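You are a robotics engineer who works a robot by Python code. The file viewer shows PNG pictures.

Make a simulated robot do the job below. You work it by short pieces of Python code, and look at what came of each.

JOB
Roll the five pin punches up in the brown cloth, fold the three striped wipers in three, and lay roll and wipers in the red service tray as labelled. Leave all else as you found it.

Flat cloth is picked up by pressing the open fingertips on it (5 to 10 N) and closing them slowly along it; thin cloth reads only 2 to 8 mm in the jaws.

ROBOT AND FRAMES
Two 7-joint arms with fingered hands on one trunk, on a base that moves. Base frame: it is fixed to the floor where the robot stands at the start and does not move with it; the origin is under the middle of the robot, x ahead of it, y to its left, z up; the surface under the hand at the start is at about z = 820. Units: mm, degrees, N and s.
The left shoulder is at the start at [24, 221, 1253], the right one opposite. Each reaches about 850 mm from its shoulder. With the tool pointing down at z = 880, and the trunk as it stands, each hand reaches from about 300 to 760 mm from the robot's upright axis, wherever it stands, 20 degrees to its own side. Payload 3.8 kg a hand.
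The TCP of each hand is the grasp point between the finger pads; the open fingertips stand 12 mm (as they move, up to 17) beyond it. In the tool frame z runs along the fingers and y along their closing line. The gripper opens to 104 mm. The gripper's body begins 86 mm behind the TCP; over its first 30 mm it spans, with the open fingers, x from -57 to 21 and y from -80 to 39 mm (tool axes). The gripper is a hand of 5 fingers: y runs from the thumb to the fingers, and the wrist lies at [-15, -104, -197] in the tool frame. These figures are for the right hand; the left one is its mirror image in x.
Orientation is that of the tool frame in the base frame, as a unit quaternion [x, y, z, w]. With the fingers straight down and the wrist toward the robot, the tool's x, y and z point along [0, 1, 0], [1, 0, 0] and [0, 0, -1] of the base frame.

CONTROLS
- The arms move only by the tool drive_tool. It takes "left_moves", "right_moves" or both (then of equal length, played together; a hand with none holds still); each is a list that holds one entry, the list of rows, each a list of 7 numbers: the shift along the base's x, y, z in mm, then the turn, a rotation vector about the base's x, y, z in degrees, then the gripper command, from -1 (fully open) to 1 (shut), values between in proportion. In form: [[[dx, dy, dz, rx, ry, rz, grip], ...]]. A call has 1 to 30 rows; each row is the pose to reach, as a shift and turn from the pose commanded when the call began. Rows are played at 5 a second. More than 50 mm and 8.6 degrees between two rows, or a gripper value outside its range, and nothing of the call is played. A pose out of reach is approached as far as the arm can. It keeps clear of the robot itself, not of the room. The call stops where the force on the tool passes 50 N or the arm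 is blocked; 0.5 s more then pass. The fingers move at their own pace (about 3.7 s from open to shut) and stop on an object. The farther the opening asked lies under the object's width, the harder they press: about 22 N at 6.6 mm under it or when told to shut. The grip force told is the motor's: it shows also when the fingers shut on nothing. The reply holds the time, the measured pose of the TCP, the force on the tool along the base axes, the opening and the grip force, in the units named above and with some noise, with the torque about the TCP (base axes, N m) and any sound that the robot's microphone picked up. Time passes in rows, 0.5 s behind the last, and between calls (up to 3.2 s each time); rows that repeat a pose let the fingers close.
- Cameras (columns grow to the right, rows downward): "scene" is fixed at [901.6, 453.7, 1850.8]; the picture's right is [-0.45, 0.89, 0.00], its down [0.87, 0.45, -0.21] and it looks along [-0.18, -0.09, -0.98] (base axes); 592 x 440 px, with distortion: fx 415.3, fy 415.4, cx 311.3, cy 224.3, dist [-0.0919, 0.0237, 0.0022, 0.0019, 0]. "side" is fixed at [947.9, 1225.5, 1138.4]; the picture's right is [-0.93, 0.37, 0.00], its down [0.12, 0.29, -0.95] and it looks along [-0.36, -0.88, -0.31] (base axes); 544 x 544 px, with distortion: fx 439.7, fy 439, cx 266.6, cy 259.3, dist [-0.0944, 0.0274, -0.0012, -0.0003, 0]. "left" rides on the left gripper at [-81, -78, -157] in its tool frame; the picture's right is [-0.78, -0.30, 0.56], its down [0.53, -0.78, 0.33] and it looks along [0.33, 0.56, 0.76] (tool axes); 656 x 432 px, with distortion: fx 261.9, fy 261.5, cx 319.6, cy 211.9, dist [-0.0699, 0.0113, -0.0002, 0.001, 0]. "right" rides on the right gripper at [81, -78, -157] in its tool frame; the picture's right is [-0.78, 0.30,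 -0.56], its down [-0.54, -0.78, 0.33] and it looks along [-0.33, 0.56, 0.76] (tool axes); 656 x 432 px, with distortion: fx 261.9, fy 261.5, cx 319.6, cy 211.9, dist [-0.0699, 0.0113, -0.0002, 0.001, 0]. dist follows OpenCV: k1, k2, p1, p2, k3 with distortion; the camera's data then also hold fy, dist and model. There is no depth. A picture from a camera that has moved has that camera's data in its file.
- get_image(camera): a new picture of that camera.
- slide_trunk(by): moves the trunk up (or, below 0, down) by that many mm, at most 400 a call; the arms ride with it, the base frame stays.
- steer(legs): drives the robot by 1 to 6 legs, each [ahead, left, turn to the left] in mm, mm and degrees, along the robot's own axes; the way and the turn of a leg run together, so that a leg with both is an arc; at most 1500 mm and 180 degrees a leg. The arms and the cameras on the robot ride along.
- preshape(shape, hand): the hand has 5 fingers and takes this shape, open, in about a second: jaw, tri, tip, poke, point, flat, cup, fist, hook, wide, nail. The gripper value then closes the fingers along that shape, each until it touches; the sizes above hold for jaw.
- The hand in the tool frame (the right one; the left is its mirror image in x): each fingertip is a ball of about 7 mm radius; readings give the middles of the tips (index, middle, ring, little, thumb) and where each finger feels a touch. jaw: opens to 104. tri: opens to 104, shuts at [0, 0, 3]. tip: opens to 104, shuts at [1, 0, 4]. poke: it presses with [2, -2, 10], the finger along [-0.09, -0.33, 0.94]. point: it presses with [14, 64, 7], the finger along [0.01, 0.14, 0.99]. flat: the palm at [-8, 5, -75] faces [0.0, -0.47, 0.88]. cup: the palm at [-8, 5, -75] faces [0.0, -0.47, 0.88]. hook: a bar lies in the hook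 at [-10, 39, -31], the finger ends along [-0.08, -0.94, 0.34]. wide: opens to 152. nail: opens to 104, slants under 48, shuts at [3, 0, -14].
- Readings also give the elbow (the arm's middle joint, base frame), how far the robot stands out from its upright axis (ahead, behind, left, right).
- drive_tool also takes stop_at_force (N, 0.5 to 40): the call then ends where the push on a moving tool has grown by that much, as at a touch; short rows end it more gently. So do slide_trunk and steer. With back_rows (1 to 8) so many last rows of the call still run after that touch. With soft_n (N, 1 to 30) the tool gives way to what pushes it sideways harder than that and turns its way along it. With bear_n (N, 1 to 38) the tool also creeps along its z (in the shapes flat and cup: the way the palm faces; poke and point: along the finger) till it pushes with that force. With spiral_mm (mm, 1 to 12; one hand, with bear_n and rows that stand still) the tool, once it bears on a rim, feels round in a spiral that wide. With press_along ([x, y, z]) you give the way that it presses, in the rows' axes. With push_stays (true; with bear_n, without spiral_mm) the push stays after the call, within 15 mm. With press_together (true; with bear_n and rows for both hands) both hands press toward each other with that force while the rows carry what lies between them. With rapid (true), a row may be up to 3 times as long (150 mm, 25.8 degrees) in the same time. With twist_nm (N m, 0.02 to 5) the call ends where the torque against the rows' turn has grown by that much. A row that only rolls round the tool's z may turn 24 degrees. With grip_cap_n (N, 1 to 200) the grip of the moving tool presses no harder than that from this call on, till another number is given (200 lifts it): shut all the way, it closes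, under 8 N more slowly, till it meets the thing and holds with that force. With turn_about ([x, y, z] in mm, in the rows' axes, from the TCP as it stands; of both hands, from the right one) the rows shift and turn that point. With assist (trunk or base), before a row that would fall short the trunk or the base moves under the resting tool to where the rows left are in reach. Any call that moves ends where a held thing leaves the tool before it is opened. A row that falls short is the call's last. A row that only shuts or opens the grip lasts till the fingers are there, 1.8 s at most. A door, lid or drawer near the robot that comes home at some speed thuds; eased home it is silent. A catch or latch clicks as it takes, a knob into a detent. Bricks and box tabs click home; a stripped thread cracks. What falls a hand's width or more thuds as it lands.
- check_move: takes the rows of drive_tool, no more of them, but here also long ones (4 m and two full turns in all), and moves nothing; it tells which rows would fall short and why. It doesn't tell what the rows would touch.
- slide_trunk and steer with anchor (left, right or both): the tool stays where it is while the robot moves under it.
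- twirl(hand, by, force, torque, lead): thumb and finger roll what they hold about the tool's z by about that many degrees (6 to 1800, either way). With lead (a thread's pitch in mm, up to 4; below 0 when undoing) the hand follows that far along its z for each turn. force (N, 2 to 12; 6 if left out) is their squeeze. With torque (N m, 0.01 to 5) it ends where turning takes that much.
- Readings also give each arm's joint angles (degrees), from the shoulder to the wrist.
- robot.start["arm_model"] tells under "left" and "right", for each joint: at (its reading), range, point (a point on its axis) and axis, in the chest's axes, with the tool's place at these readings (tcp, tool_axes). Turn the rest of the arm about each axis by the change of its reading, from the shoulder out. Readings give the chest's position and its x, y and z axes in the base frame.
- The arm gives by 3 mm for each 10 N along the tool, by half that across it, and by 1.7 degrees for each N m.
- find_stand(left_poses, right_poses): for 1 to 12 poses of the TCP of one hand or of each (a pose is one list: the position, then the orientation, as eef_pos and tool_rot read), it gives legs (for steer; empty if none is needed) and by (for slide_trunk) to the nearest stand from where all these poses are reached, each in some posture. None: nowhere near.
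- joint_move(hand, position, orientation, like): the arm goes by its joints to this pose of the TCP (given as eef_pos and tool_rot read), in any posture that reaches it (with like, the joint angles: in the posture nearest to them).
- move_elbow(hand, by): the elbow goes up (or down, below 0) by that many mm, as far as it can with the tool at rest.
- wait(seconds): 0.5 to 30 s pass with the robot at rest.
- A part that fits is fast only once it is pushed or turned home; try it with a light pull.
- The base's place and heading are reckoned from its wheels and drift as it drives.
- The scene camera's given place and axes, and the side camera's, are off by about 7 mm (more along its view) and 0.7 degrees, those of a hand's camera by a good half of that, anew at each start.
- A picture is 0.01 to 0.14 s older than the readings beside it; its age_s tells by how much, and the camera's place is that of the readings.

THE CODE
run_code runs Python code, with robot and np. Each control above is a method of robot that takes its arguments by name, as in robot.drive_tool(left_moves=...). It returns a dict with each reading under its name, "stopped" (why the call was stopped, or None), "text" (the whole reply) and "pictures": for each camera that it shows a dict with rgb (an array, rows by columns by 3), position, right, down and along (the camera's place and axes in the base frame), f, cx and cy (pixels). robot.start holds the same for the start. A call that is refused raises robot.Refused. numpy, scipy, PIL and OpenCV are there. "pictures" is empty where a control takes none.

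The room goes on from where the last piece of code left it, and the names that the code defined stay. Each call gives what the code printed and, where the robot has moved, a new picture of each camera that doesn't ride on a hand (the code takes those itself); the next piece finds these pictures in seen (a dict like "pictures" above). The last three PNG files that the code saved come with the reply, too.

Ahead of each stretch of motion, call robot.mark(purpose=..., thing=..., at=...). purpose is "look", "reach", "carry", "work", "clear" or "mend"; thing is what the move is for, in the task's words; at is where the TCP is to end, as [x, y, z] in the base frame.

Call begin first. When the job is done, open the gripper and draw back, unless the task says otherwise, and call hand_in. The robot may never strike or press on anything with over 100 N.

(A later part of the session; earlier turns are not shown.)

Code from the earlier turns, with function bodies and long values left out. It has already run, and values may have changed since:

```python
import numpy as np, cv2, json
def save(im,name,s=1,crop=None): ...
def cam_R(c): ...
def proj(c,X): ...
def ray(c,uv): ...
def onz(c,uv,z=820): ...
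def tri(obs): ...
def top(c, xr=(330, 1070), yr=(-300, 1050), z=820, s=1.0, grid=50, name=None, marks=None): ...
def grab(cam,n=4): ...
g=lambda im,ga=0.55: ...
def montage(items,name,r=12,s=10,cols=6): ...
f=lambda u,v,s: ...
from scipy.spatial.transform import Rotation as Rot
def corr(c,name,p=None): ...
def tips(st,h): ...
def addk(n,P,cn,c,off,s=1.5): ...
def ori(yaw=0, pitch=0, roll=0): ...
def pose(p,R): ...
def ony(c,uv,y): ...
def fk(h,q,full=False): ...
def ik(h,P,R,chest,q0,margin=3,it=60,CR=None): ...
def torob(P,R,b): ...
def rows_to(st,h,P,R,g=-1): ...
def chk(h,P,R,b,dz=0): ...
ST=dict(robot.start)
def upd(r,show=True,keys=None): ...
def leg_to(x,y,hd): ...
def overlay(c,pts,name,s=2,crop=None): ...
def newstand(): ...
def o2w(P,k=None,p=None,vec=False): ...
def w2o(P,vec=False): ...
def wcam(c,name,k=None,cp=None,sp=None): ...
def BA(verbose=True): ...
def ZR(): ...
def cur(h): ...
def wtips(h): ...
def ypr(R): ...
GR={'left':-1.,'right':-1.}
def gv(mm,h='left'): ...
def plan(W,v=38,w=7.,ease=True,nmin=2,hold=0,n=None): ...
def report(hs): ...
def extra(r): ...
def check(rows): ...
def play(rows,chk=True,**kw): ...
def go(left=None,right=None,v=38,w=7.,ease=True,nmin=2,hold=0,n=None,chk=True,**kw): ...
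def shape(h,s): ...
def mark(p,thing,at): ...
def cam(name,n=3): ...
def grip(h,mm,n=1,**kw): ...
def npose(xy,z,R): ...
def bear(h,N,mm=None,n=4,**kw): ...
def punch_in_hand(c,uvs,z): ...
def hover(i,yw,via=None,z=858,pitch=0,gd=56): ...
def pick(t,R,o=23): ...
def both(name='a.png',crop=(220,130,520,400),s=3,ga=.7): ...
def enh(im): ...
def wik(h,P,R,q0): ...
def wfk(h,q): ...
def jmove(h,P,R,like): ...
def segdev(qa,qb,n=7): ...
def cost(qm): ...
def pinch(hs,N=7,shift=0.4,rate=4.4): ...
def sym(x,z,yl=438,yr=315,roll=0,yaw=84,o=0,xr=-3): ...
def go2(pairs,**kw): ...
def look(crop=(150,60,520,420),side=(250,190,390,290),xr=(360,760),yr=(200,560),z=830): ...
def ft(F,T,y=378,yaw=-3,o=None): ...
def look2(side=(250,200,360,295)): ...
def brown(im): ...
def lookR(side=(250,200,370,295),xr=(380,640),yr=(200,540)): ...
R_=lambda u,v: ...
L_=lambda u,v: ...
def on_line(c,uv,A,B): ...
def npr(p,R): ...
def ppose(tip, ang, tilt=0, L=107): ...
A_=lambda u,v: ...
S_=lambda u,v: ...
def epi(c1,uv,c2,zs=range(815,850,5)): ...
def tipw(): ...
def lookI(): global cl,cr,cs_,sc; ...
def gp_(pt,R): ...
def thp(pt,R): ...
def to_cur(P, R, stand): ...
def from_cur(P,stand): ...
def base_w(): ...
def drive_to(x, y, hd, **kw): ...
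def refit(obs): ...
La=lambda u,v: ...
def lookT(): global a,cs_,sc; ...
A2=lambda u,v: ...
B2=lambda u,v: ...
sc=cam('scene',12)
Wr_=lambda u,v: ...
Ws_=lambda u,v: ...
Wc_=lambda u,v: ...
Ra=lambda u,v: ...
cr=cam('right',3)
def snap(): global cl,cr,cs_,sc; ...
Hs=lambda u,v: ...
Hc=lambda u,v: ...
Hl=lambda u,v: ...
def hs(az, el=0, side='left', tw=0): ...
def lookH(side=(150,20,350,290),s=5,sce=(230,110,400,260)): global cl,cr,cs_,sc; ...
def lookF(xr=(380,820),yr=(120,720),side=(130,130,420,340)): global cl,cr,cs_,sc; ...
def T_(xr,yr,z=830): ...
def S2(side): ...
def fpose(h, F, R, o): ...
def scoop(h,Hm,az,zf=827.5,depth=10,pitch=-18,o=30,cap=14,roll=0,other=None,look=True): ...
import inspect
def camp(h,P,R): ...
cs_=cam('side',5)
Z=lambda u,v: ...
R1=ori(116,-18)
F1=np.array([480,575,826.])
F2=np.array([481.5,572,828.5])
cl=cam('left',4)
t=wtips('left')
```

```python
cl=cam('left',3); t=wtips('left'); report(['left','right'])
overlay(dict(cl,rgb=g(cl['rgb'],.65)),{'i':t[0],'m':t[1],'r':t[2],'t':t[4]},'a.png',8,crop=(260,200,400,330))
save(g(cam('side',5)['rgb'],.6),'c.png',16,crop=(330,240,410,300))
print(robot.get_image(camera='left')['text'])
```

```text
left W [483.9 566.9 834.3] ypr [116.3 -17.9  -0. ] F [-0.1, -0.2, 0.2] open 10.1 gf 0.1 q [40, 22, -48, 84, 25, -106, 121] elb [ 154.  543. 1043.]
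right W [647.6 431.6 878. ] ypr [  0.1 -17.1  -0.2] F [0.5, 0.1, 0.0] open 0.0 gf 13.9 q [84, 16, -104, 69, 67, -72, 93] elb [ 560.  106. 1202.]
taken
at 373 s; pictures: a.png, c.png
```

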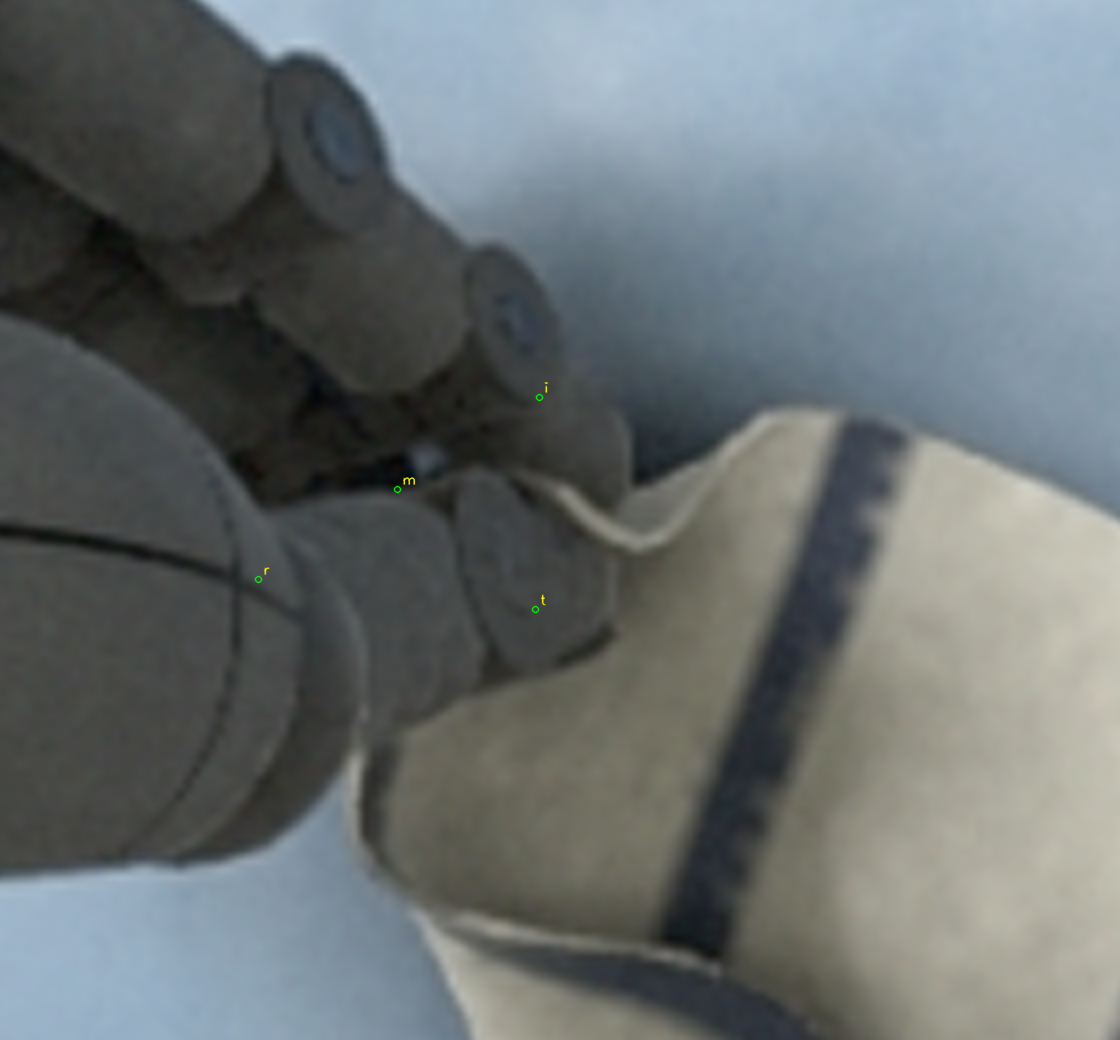

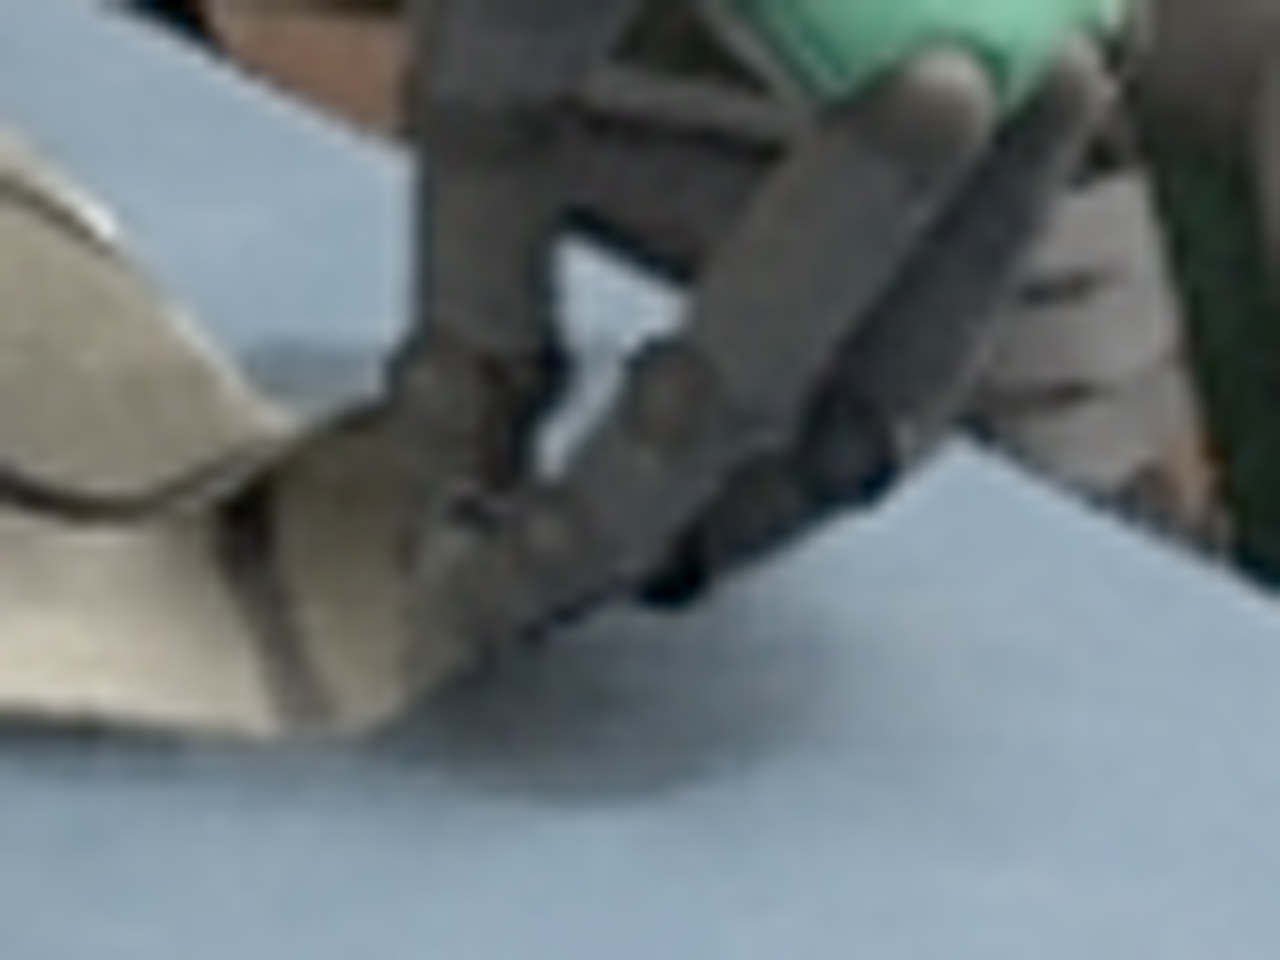

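```python
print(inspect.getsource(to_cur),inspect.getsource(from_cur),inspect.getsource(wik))
def elb(h): 
    return ST[h+'_elbow'] if h+'_elbow' in ST else None
print([k for k in ST.keys()])
for stand in [(150,200,-30),(130,200,-30),(150,220,-35),(120,170,-25)]:
    print(stand)
    for x,z,pt in [(690,1245,35),(690,1150,30),(600,1050,30),(720,950,25),(630,870,35),(560,880,40)]:
        out=[]
        for h,y in(('left',40),('right',-210)):
            P,R=to_cur([x,y,z],ori(0,pt),stand)
            t_=check(plan({h:[(P,R,None)]}))
            out.append(t_[:90].replace('\n',' '))
        print(x,z,pt,out)
```

```text
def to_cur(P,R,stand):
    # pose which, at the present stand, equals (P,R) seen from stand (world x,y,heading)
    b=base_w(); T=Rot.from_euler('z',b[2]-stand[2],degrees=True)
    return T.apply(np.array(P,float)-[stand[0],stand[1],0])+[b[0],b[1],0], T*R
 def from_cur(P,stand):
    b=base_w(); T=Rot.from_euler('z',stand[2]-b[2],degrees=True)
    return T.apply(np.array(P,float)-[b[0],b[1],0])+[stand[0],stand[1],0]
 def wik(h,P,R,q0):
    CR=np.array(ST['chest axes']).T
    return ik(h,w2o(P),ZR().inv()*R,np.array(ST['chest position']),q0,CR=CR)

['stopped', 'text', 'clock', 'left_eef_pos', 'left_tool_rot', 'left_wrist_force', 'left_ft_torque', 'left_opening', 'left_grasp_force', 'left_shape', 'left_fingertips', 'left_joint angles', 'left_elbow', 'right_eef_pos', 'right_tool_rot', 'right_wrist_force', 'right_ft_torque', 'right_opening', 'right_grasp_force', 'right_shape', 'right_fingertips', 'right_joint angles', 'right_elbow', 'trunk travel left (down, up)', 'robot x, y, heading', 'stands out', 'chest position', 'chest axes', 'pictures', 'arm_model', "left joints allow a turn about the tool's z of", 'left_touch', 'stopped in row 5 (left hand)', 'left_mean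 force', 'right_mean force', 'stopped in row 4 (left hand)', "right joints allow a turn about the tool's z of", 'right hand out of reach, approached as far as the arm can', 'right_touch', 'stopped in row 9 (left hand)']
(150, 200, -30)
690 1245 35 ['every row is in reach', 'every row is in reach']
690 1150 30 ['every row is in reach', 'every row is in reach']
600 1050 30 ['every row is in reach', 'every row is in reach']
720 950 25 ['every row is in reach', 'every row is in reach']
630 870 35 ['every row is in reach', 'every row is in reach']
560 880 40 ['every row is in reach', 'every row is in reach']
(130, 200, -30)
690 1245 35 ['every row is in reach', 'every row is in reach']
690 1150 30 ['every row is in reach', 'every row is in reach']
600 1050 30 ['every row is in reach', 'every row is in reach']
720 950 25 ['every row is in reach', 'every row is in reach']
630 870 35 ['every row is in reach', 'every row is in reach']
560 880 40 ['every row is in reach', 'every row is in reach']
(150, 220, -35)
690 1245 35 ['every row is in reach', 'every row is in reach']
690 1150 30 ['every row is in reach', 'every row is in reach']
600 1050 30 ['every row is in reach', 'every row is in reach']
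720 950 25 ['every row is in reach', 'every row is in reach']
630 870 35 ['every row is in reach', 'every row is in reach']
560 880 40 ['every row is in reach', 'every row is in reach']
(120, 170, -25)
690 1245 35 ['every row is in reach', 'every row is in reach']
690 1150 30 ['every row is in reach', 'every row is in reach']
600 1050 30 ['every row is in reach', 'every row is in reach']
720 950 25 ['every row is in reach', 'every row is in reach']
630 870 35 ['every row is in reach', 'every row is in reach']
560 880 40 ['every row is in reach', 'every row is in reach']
at 373 s; pictures: scene, side
```

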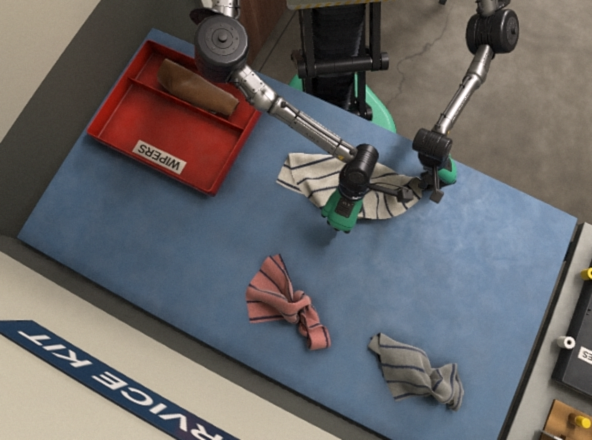

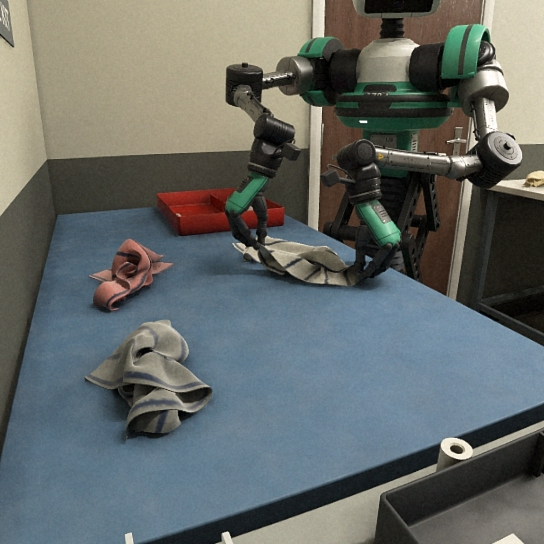

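```python
q=ST['right_joint angles']; P,R=cur('right'); qq,err,J=wik('right',P,R,q); print(np.round(J,0),err, ST['chest position'])
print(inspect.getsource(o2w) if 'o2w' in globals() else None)
J=np.array(J); Sh=o2w(J[1]); El=o2w(J[3]); Wr=o2w(J[5]); print(Sh,El,Wr,np.linalg.norm(El-Sh),np.linalg.norm(Wr-El), P+R.apply([-15,-104,-197]))
Lu=np.linalg.norm(El-Sh); Lf=np.linalg.norm(Wr-El)
def elbcirc(P,R,stand):
    S=from_cur(Sh,stand); W=np.array(P,float)+R.apply([-15,-104,-197]); d=np.linalg.norm(W-S); u=(W-S)/d
    a=(Lu**2-Lf**2+d*d)/(2*d); r=np.sqrt(max(Lu**2-a*a,0)); C=S+a*u
    e=np.array([0,-1.,0]); e=e-u*(e@u); e/=np.linalg.norm(e)
    return d,C+r*e
for stand in [(150,200,-30),(130,200,-30),(150,220,-35),(120,170,-25),(100,230,-30)]:
    print(stand,[(int(elbcirc([x,-210,z],ori(0,pt),stand)[0]),int(elbcirc([x,-210,z],ori(0,pt),stand)[1][1])) for x,z,pt in [(690,1245,35),(690,1150,30),(600,1050,30),(720,950,25),(630,870,35),(560,880,40)]])
```

```text
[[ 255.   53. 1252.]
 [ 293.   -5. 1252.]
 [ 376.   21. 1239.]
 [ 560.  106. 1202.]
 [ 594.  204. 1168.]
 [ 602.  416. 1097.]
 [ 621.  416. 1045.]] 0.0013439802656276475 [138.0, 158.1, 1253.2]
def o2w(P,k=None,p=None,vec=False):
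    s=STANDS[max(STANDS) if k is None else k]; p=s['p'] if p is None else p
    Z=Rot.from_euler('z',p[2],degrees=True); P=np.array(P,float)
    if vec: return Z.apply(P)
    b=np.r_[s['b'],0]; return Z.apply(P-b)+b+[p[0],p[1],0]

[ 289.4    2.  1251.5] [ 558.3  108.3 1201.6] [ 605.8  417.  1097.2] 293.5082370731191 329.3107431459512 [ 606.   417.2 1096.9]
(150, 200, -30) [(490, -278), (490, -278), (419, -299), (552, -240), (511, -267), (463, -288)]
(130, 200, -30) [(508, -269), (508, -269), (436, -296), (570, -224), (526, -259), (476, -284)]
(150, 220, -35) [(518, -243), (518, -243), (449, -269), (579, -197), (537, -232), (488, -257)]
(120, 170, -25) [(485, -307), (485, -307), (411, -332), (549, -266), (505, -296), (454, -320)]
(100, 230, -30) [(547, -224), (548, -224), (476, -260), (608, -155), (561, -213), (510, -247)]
at 373 s; pictures: none, as the robot has not moved
```

```python
TS=(145,215,-34)
def camgap(rows):
    out=[]
    ps={}
    for h in ('left','right'):
        P0,R0=cur(h)
        if h in rows:
            r=rows[h]; P=P0+o2w(r[:,:3],vec=True); R=Rot.from_rotvec(np.radians(o2w(r[:,3:6],vec=True)))*R0
            ps[h]=(P,P+R.apply([-81 if h=='left' else 81,-78,-157]))
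        else: ps[h]=(P0[None],camp(h,P0,R0)[None])
    return np.round(np.linalg.norm(ps['left'][1]-ps['right'][1],axis=1)),np.round(np.linalg.norm(ps['left'][0]-ps['right'][0],axis=1))
def pair(c,az,sep,pitch,dy=0):
    t_=np.array([-np.sin(np.radians(az)),np.cos(np.radians(az)),0]); c=np.array(c,float)
    return (c+t_*sep/2,ori(az+dy,pitch)),(c-t_*sep/2,ori(az-dy,pitch))
Lt=to_cur([680,39,1245],ori(0,30),TS); Rt=to_cur([680,-209,1245],ori(0,30),TS); print(Lt[0],Rt[0],ypr(Lt[1]))
a1=pair((575,505,950),54,240,-5,25); a2=pair((610,525,1080),62,246,15,5)
W={'left':[(*a1[0],None),(*a2[0],None),(*Lt,None)],'right':[(*a1[1],None),(*a2[1],None),(*Rt,None)]}
GR['left']=1.0
rows=plan(W,v=26,w=6); print(len(rows['left']),camgap(rows),check(rows),rows['left'][-1],rows['right'][-1])
```

```text
[ 521.8  595.6 1245. ] [ 748.9  496.  1245. ] [66.3 30.  -0. ]
21 (array([89., 76., 64., 54., 46., 41., 39., 40., 42., 45., 48., 53., 60., 66., 69., 72., 75., 79., 82., 85., 86.]), array([217., 220., 223., 226., 230., 234., 238., 242., 244., 245., 246., 246., 246., 246., 247., 247., 248., 248., 248., 248., 248.])) every row is in reach [ 37.4  29.4 410.7  49.3   2.  -47.    1. ] [100.2  66.1 367.   28.1 -41.   62.3   1. ]
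at 373 s; pictures: scene, side
```

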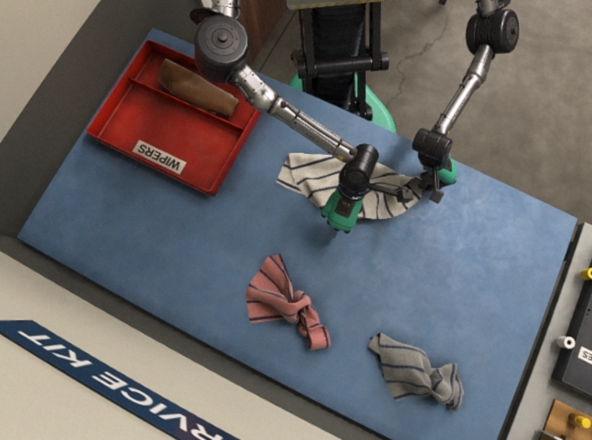

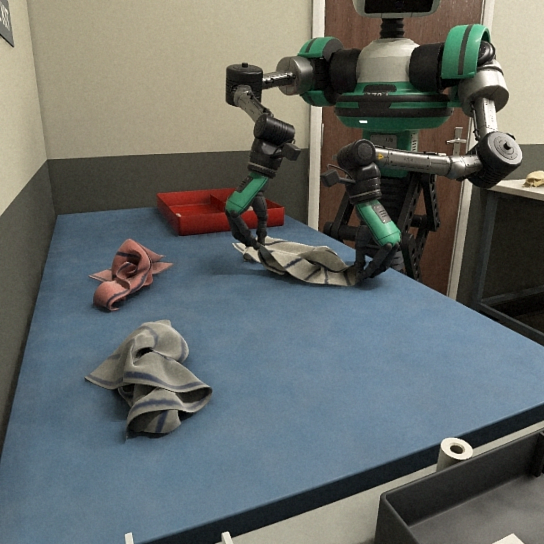

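```python
a1=pair((570,503,925),52,244,-22,22); a2=pair((595,518,1030),60,247,-5,0)
a1=((a1[0][0]+[0,0,-18],a1[0][1]),(a1[1][0]+[0,0,18],a1[1][1]))
W={'left':[(*a1[0],None),(*a2[0],None),(*Lt,None)],'right':[(*a1[1],None),(*a2[1],None),(*Rt,None)]}
rows=plan(W,v=24,w=6); cg=camgap(rows); print(len(rows['left']),cg,check(rows))
if cg[0].min()>62:
    mark('carry','white wiper',Rt[0])
    play(rows)
    snap()
    save(np.hstack([g(cl['rgb'],.8),g(cr['rgb'],.8)]),'a.png',1.45)
    save(g(cs_['rgb'],.7),'c.png',4,crop=(150,30,450,320))
```

```text
24 (array([94., 93., 92., 91., 90., 90., 90., 91., 87., 83., 80., 80., 82., 85., 85., 86., 86., 87., 87., 87., 87., 87., 86., 86.]), array([219., 224., 229., 233., 237., 241., 244., 247., 248., 249., 248., 247., 247., 247., 247., 248., 248., 249., 249., 249., 249., 249., 248., 248.])) every row is in reach
  > left joints allow a turn about the tool's z of: [250.0, -90.0]
  > right joints allow a turn about the tool's z of: [120.0, -60.0]
left W [ 522.5  594.4 1245.1] ypr [66.3 30.1 -0.1] F [3.4, -1.3, 0.3] open 0.0 gf 13.9 q [98, 35, -76, 111, 29, -115, 85] elb [ 182.  625. 1280.]
right W [ 747.8  496.2 1245. ] ypr [66.4 30.1 -0.1] F [-2.4, 1.1, -0.4] open 0.0 gf 14.1 q [99, 35, -81, 78, 78, -38, 16] elb [ 584.   13. 1285.]
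at 380 s; pictures: scene, side, a.png, c.png
```

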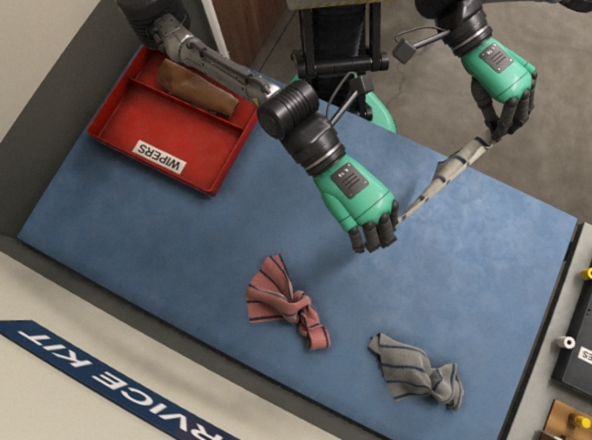

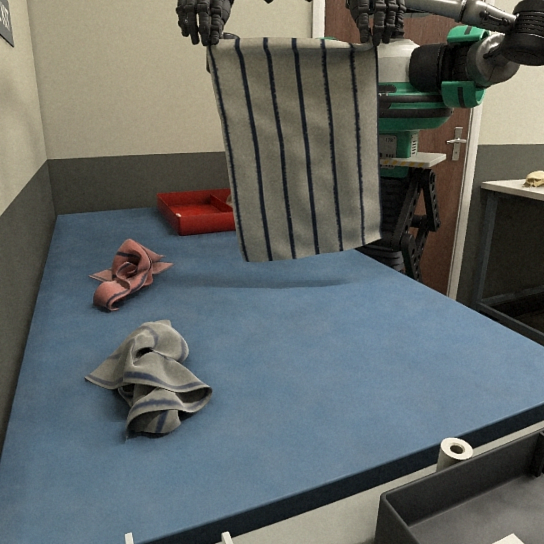

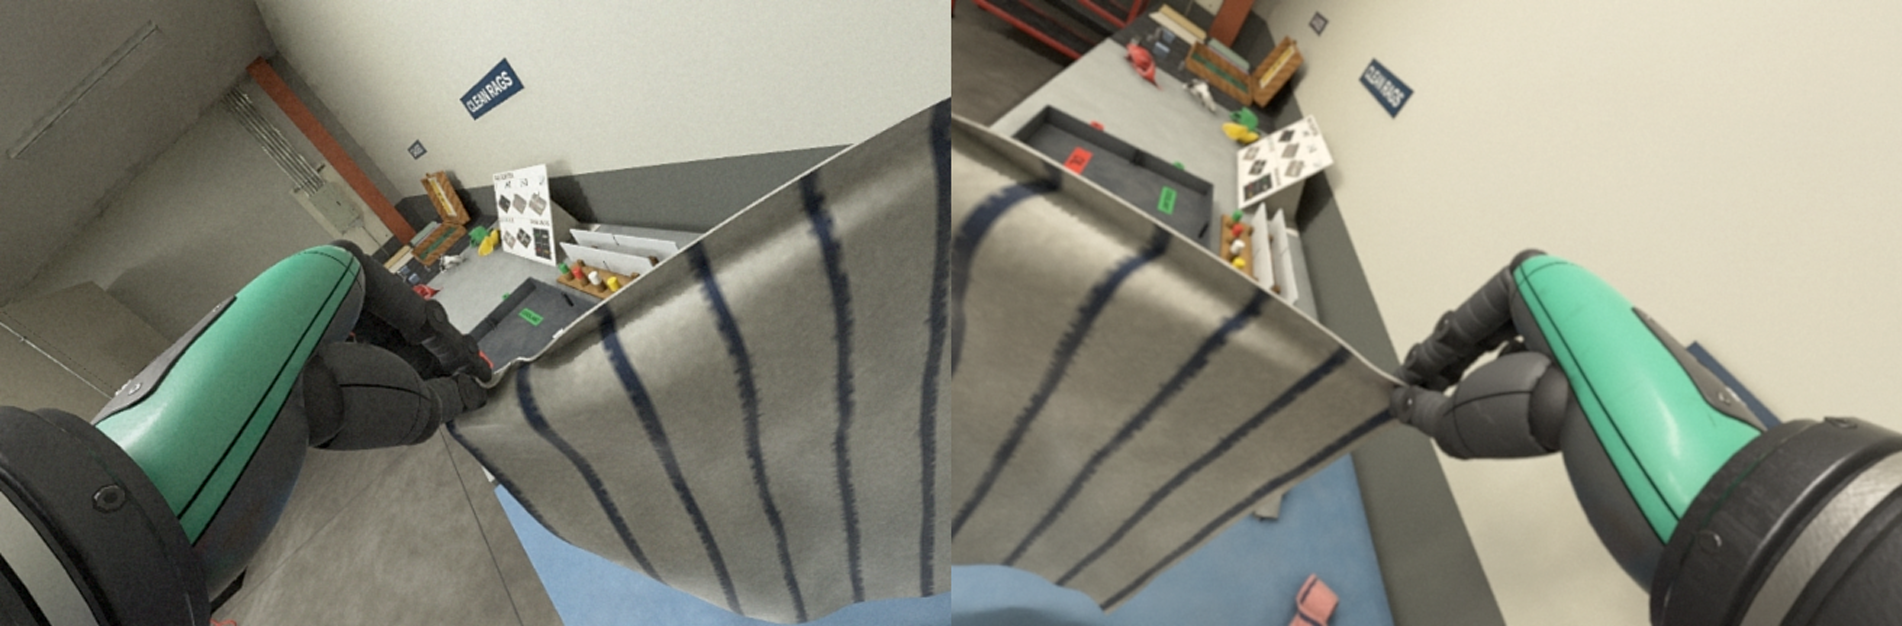

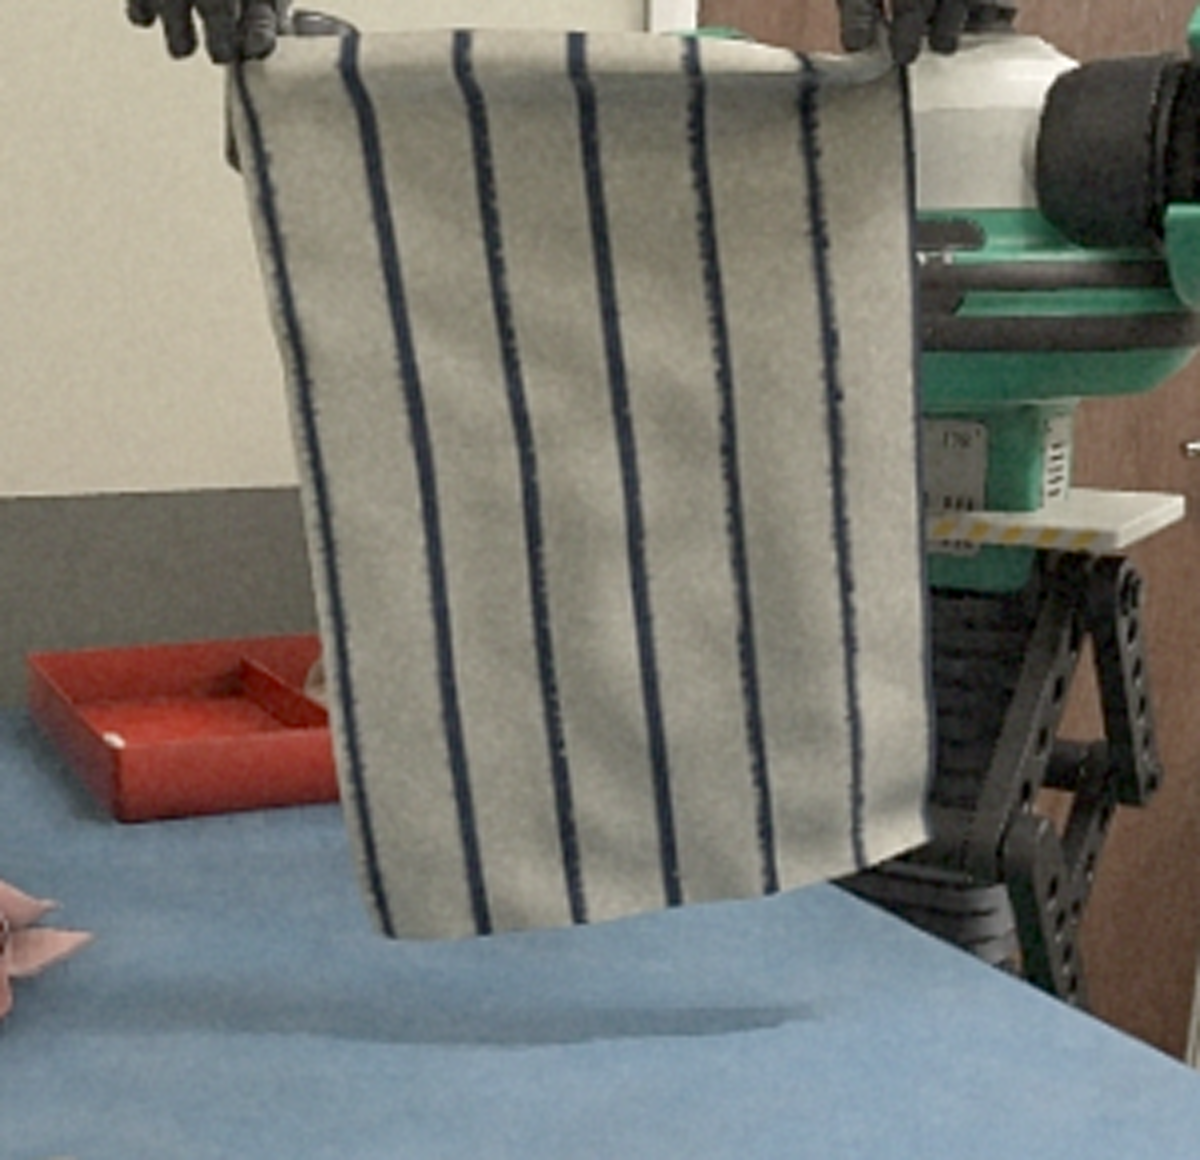

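```python
snap()
save(np.hstack([g(cl['rgb'],.8),g(cr['rgb'],.8)]),'a.png',1.45)
save(g(cs_['rgb'],.7),'c.png',4,crop=(150,30,450,320))
Pl,_=cur('left'); Pr,_=cur('right'); n_=np.array([np.cos(np.radians(66.3)),np.sin(np.radians(66.3)),0])
def onplane(c,uv,P0,n_):
    d=ray(c,uv)[0]; s=((P0-c['position'])@n_)/(d@n_); return c['position']+s*d
for uv in [(380,938),(932,840),(670,905),(235,65),(905,65),(575,33)]:
    print(uv,[onplane(cs_,(150+(uv[0]+.5)/4-.5,30+(uv[1]+.5)/4-.5),Pl+o*n_,n_) for o in (0,15,30)])
```

```text
(380, 938) [array([702.5, 515.4, 869.1]), array([707.4, 529.6, 874.4]), array([712.3, 543.9, 879.6])]
(932, 840) [array([476.6, 614.6, 917.7]), array([486. , 626.8, 922. ]), array([495.4, 639.1, 926.3])]
(670, 905) [array([582.5, 568.1, 886.1]), array([589.8, 581.3, 891.1]), array([597.1, 594.4, 896. ])]
(235, 65) [array([ 750.5,  494.3, 1236.4]), array([ 754.4,  509. , 1234.4]), array([ 758.3,  523.6, 1232.3])]
(905, 65) [array([ 507.6,  600.9, 1236.5]), array([ 516.4,  613.5, 1234.4]), array([ 525.2,  626. , 1232.4])]
(575, 33) [array([ 627.1,  548.5, 1247.3]), array([ 633.5,  562.1, 1245.1]), array([ 639.9,  575.7, 1242.8])]
at 383 s; pictures: a.png, c.png
```

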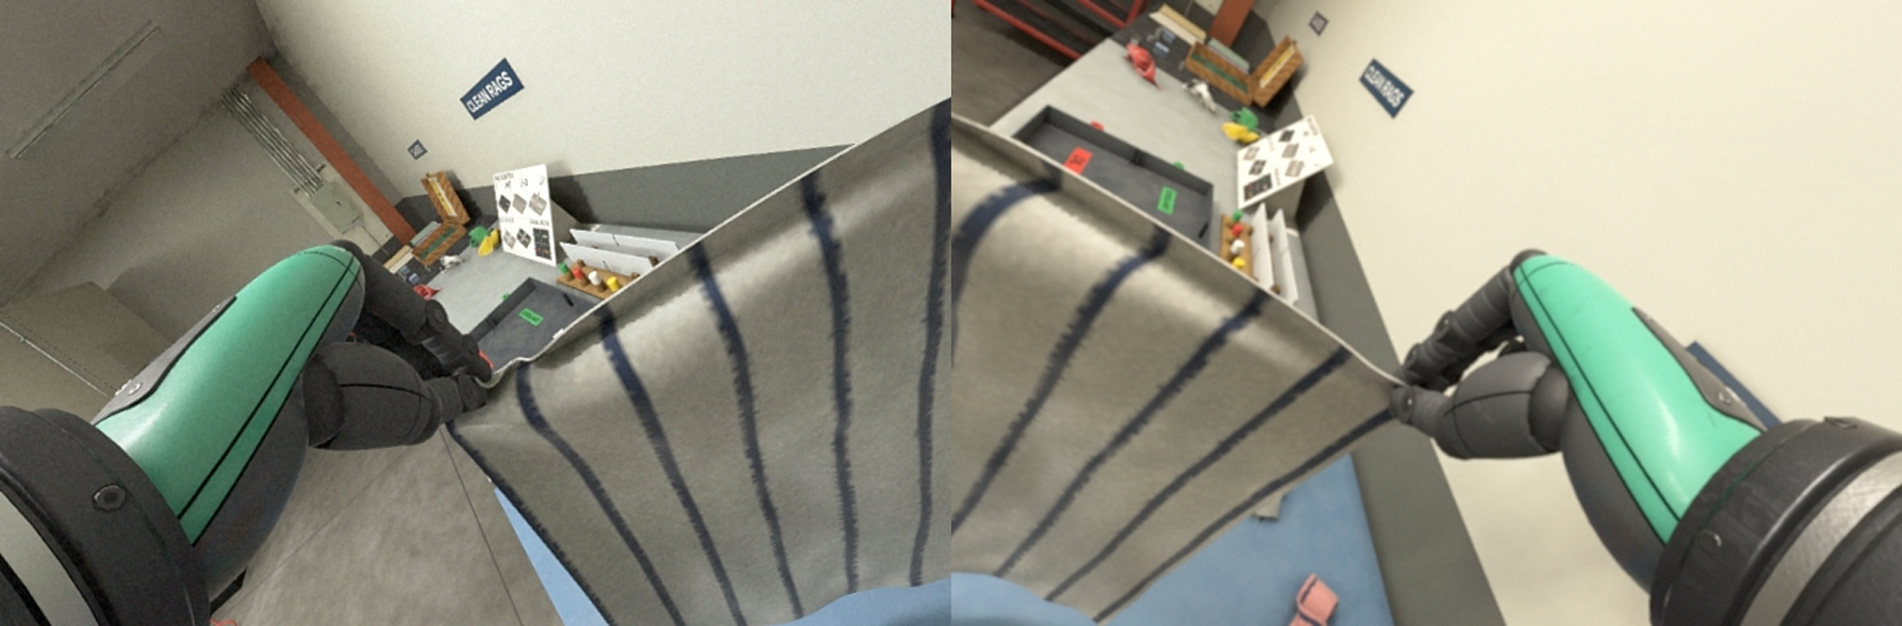

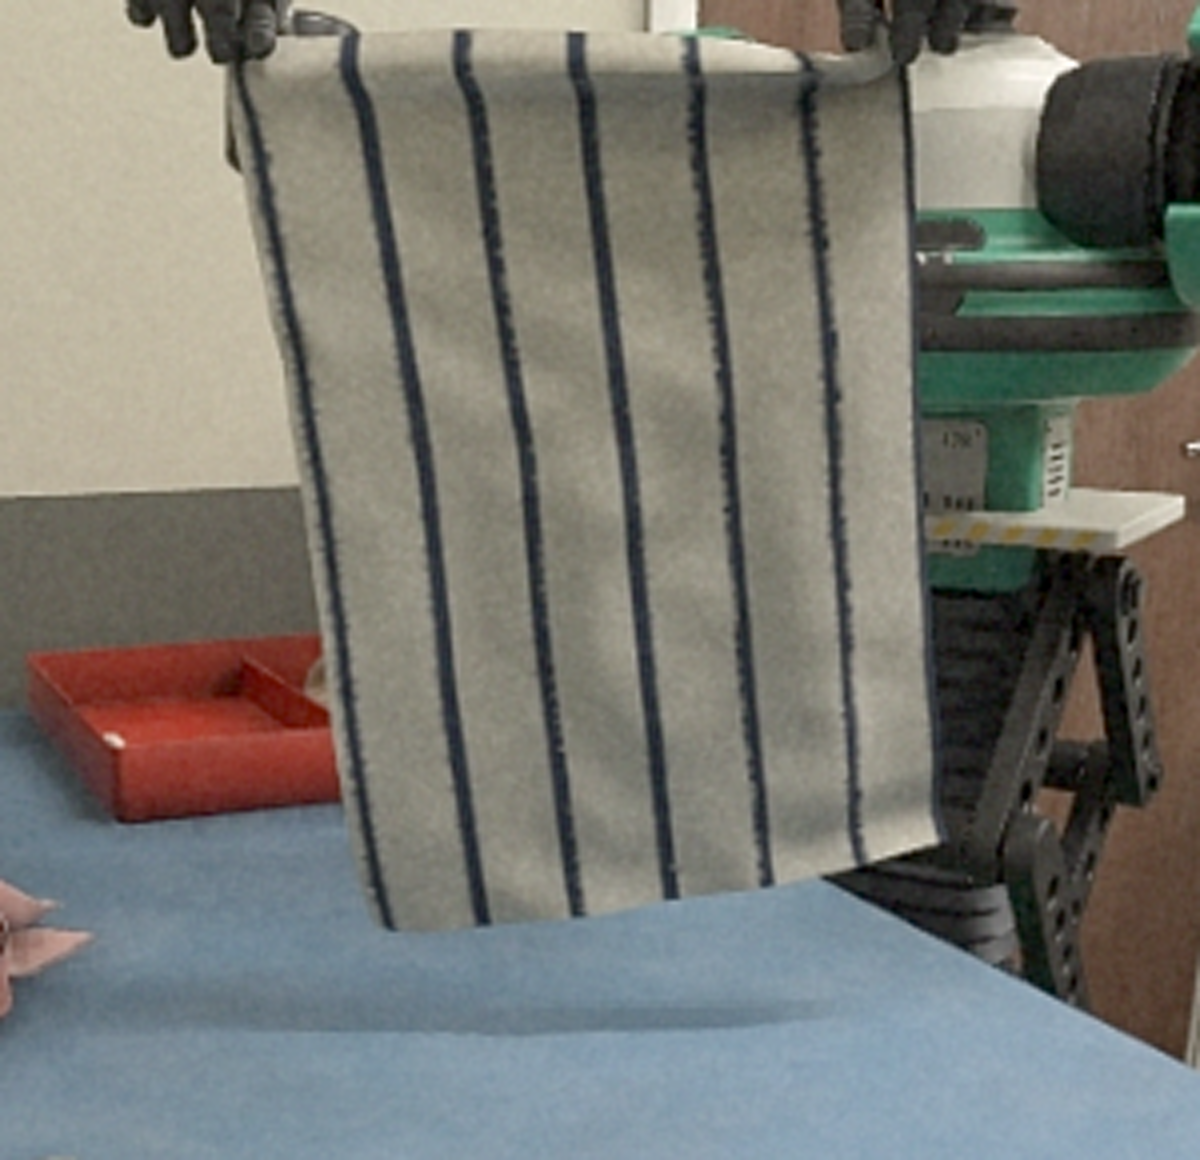

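```python
SS=lambda u,v:(150+(u+.5)/4-.5,30+(v+.5)/4-.5)
print(tri([(cs_,SS(388,930)),(cr,B2(1097,620))]))
print(tri([(cs_,SS(483,925)),(cr,B2(1048,597)),(cl,A2(915,583))]))
print(tri([(cs_,SS(575,916)),(cr,B2(1000,573)),(cl,A2(852,590))]))
print(tri([(cs_,SS(670,898)),(cl,A2(797,617))]))
print('top')
print(tri([(cs_,SS(348,35)),(cr,B2(1347,345))]))
print(tri([(cs_,SS(462,32)),(cr,B2(1265,287)),(cl,A2(943,103))]))
print(tri([(cs_,SS(575,33)),(cr,B2(1167,228)),(cl,A2(810,173))]))
print(tri([(cs_,SS(692,38)),(cr,B2(1057,172)),(cl,A2(695,245))]))
save(g(sc['rgb'],.7),'b.png',7,crop=(360,90,540,270))
save(g(cr['rgb'],.75),'a.png',2.5)
```

```text
(array([696.4, 504.8, 868.9]), [array([-0.8, -0.1]), array([-1.2, -0.2])])
(array([657.2, 525.2, 872.6]), [array([-0.7,  0. ]), array([-2.4,  1.5]), array([-1.6, -2. ])])
(array([621.2, 545.8, 878.7]), [array([-1.1,  0.1]), array([-3. ,  1.4]), array([-1.7, -1.8])])
(array([574.2, 554.5, 884.4]), [array([ 0.4, -0. ]), array([ 0.7, -0.1])])
top
(array([ 708.8,  509.7, 1247.9]), [array([-0.4, -0.3]), array([-1.2,  0.1])])
(array([ 657.7,  493.4, 1265.6]), [array([-2.7, -7.7]), array([-5.1, 17.1]), array([-25. ,  23.8])])
(array([ 624.3,  509.7, 1265.5]), [array([-8.5, -8.2]), array([-12.5,  10.1]), array([-29.6,  31.5])])
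(array([ 595.3,  540.2, 1255.6]), [array([-13.6,  -4.7]), array([-2.3,  3.7]), array([-37.8,  30.8])])
at 383 s; pictures: b.png, a.png
```

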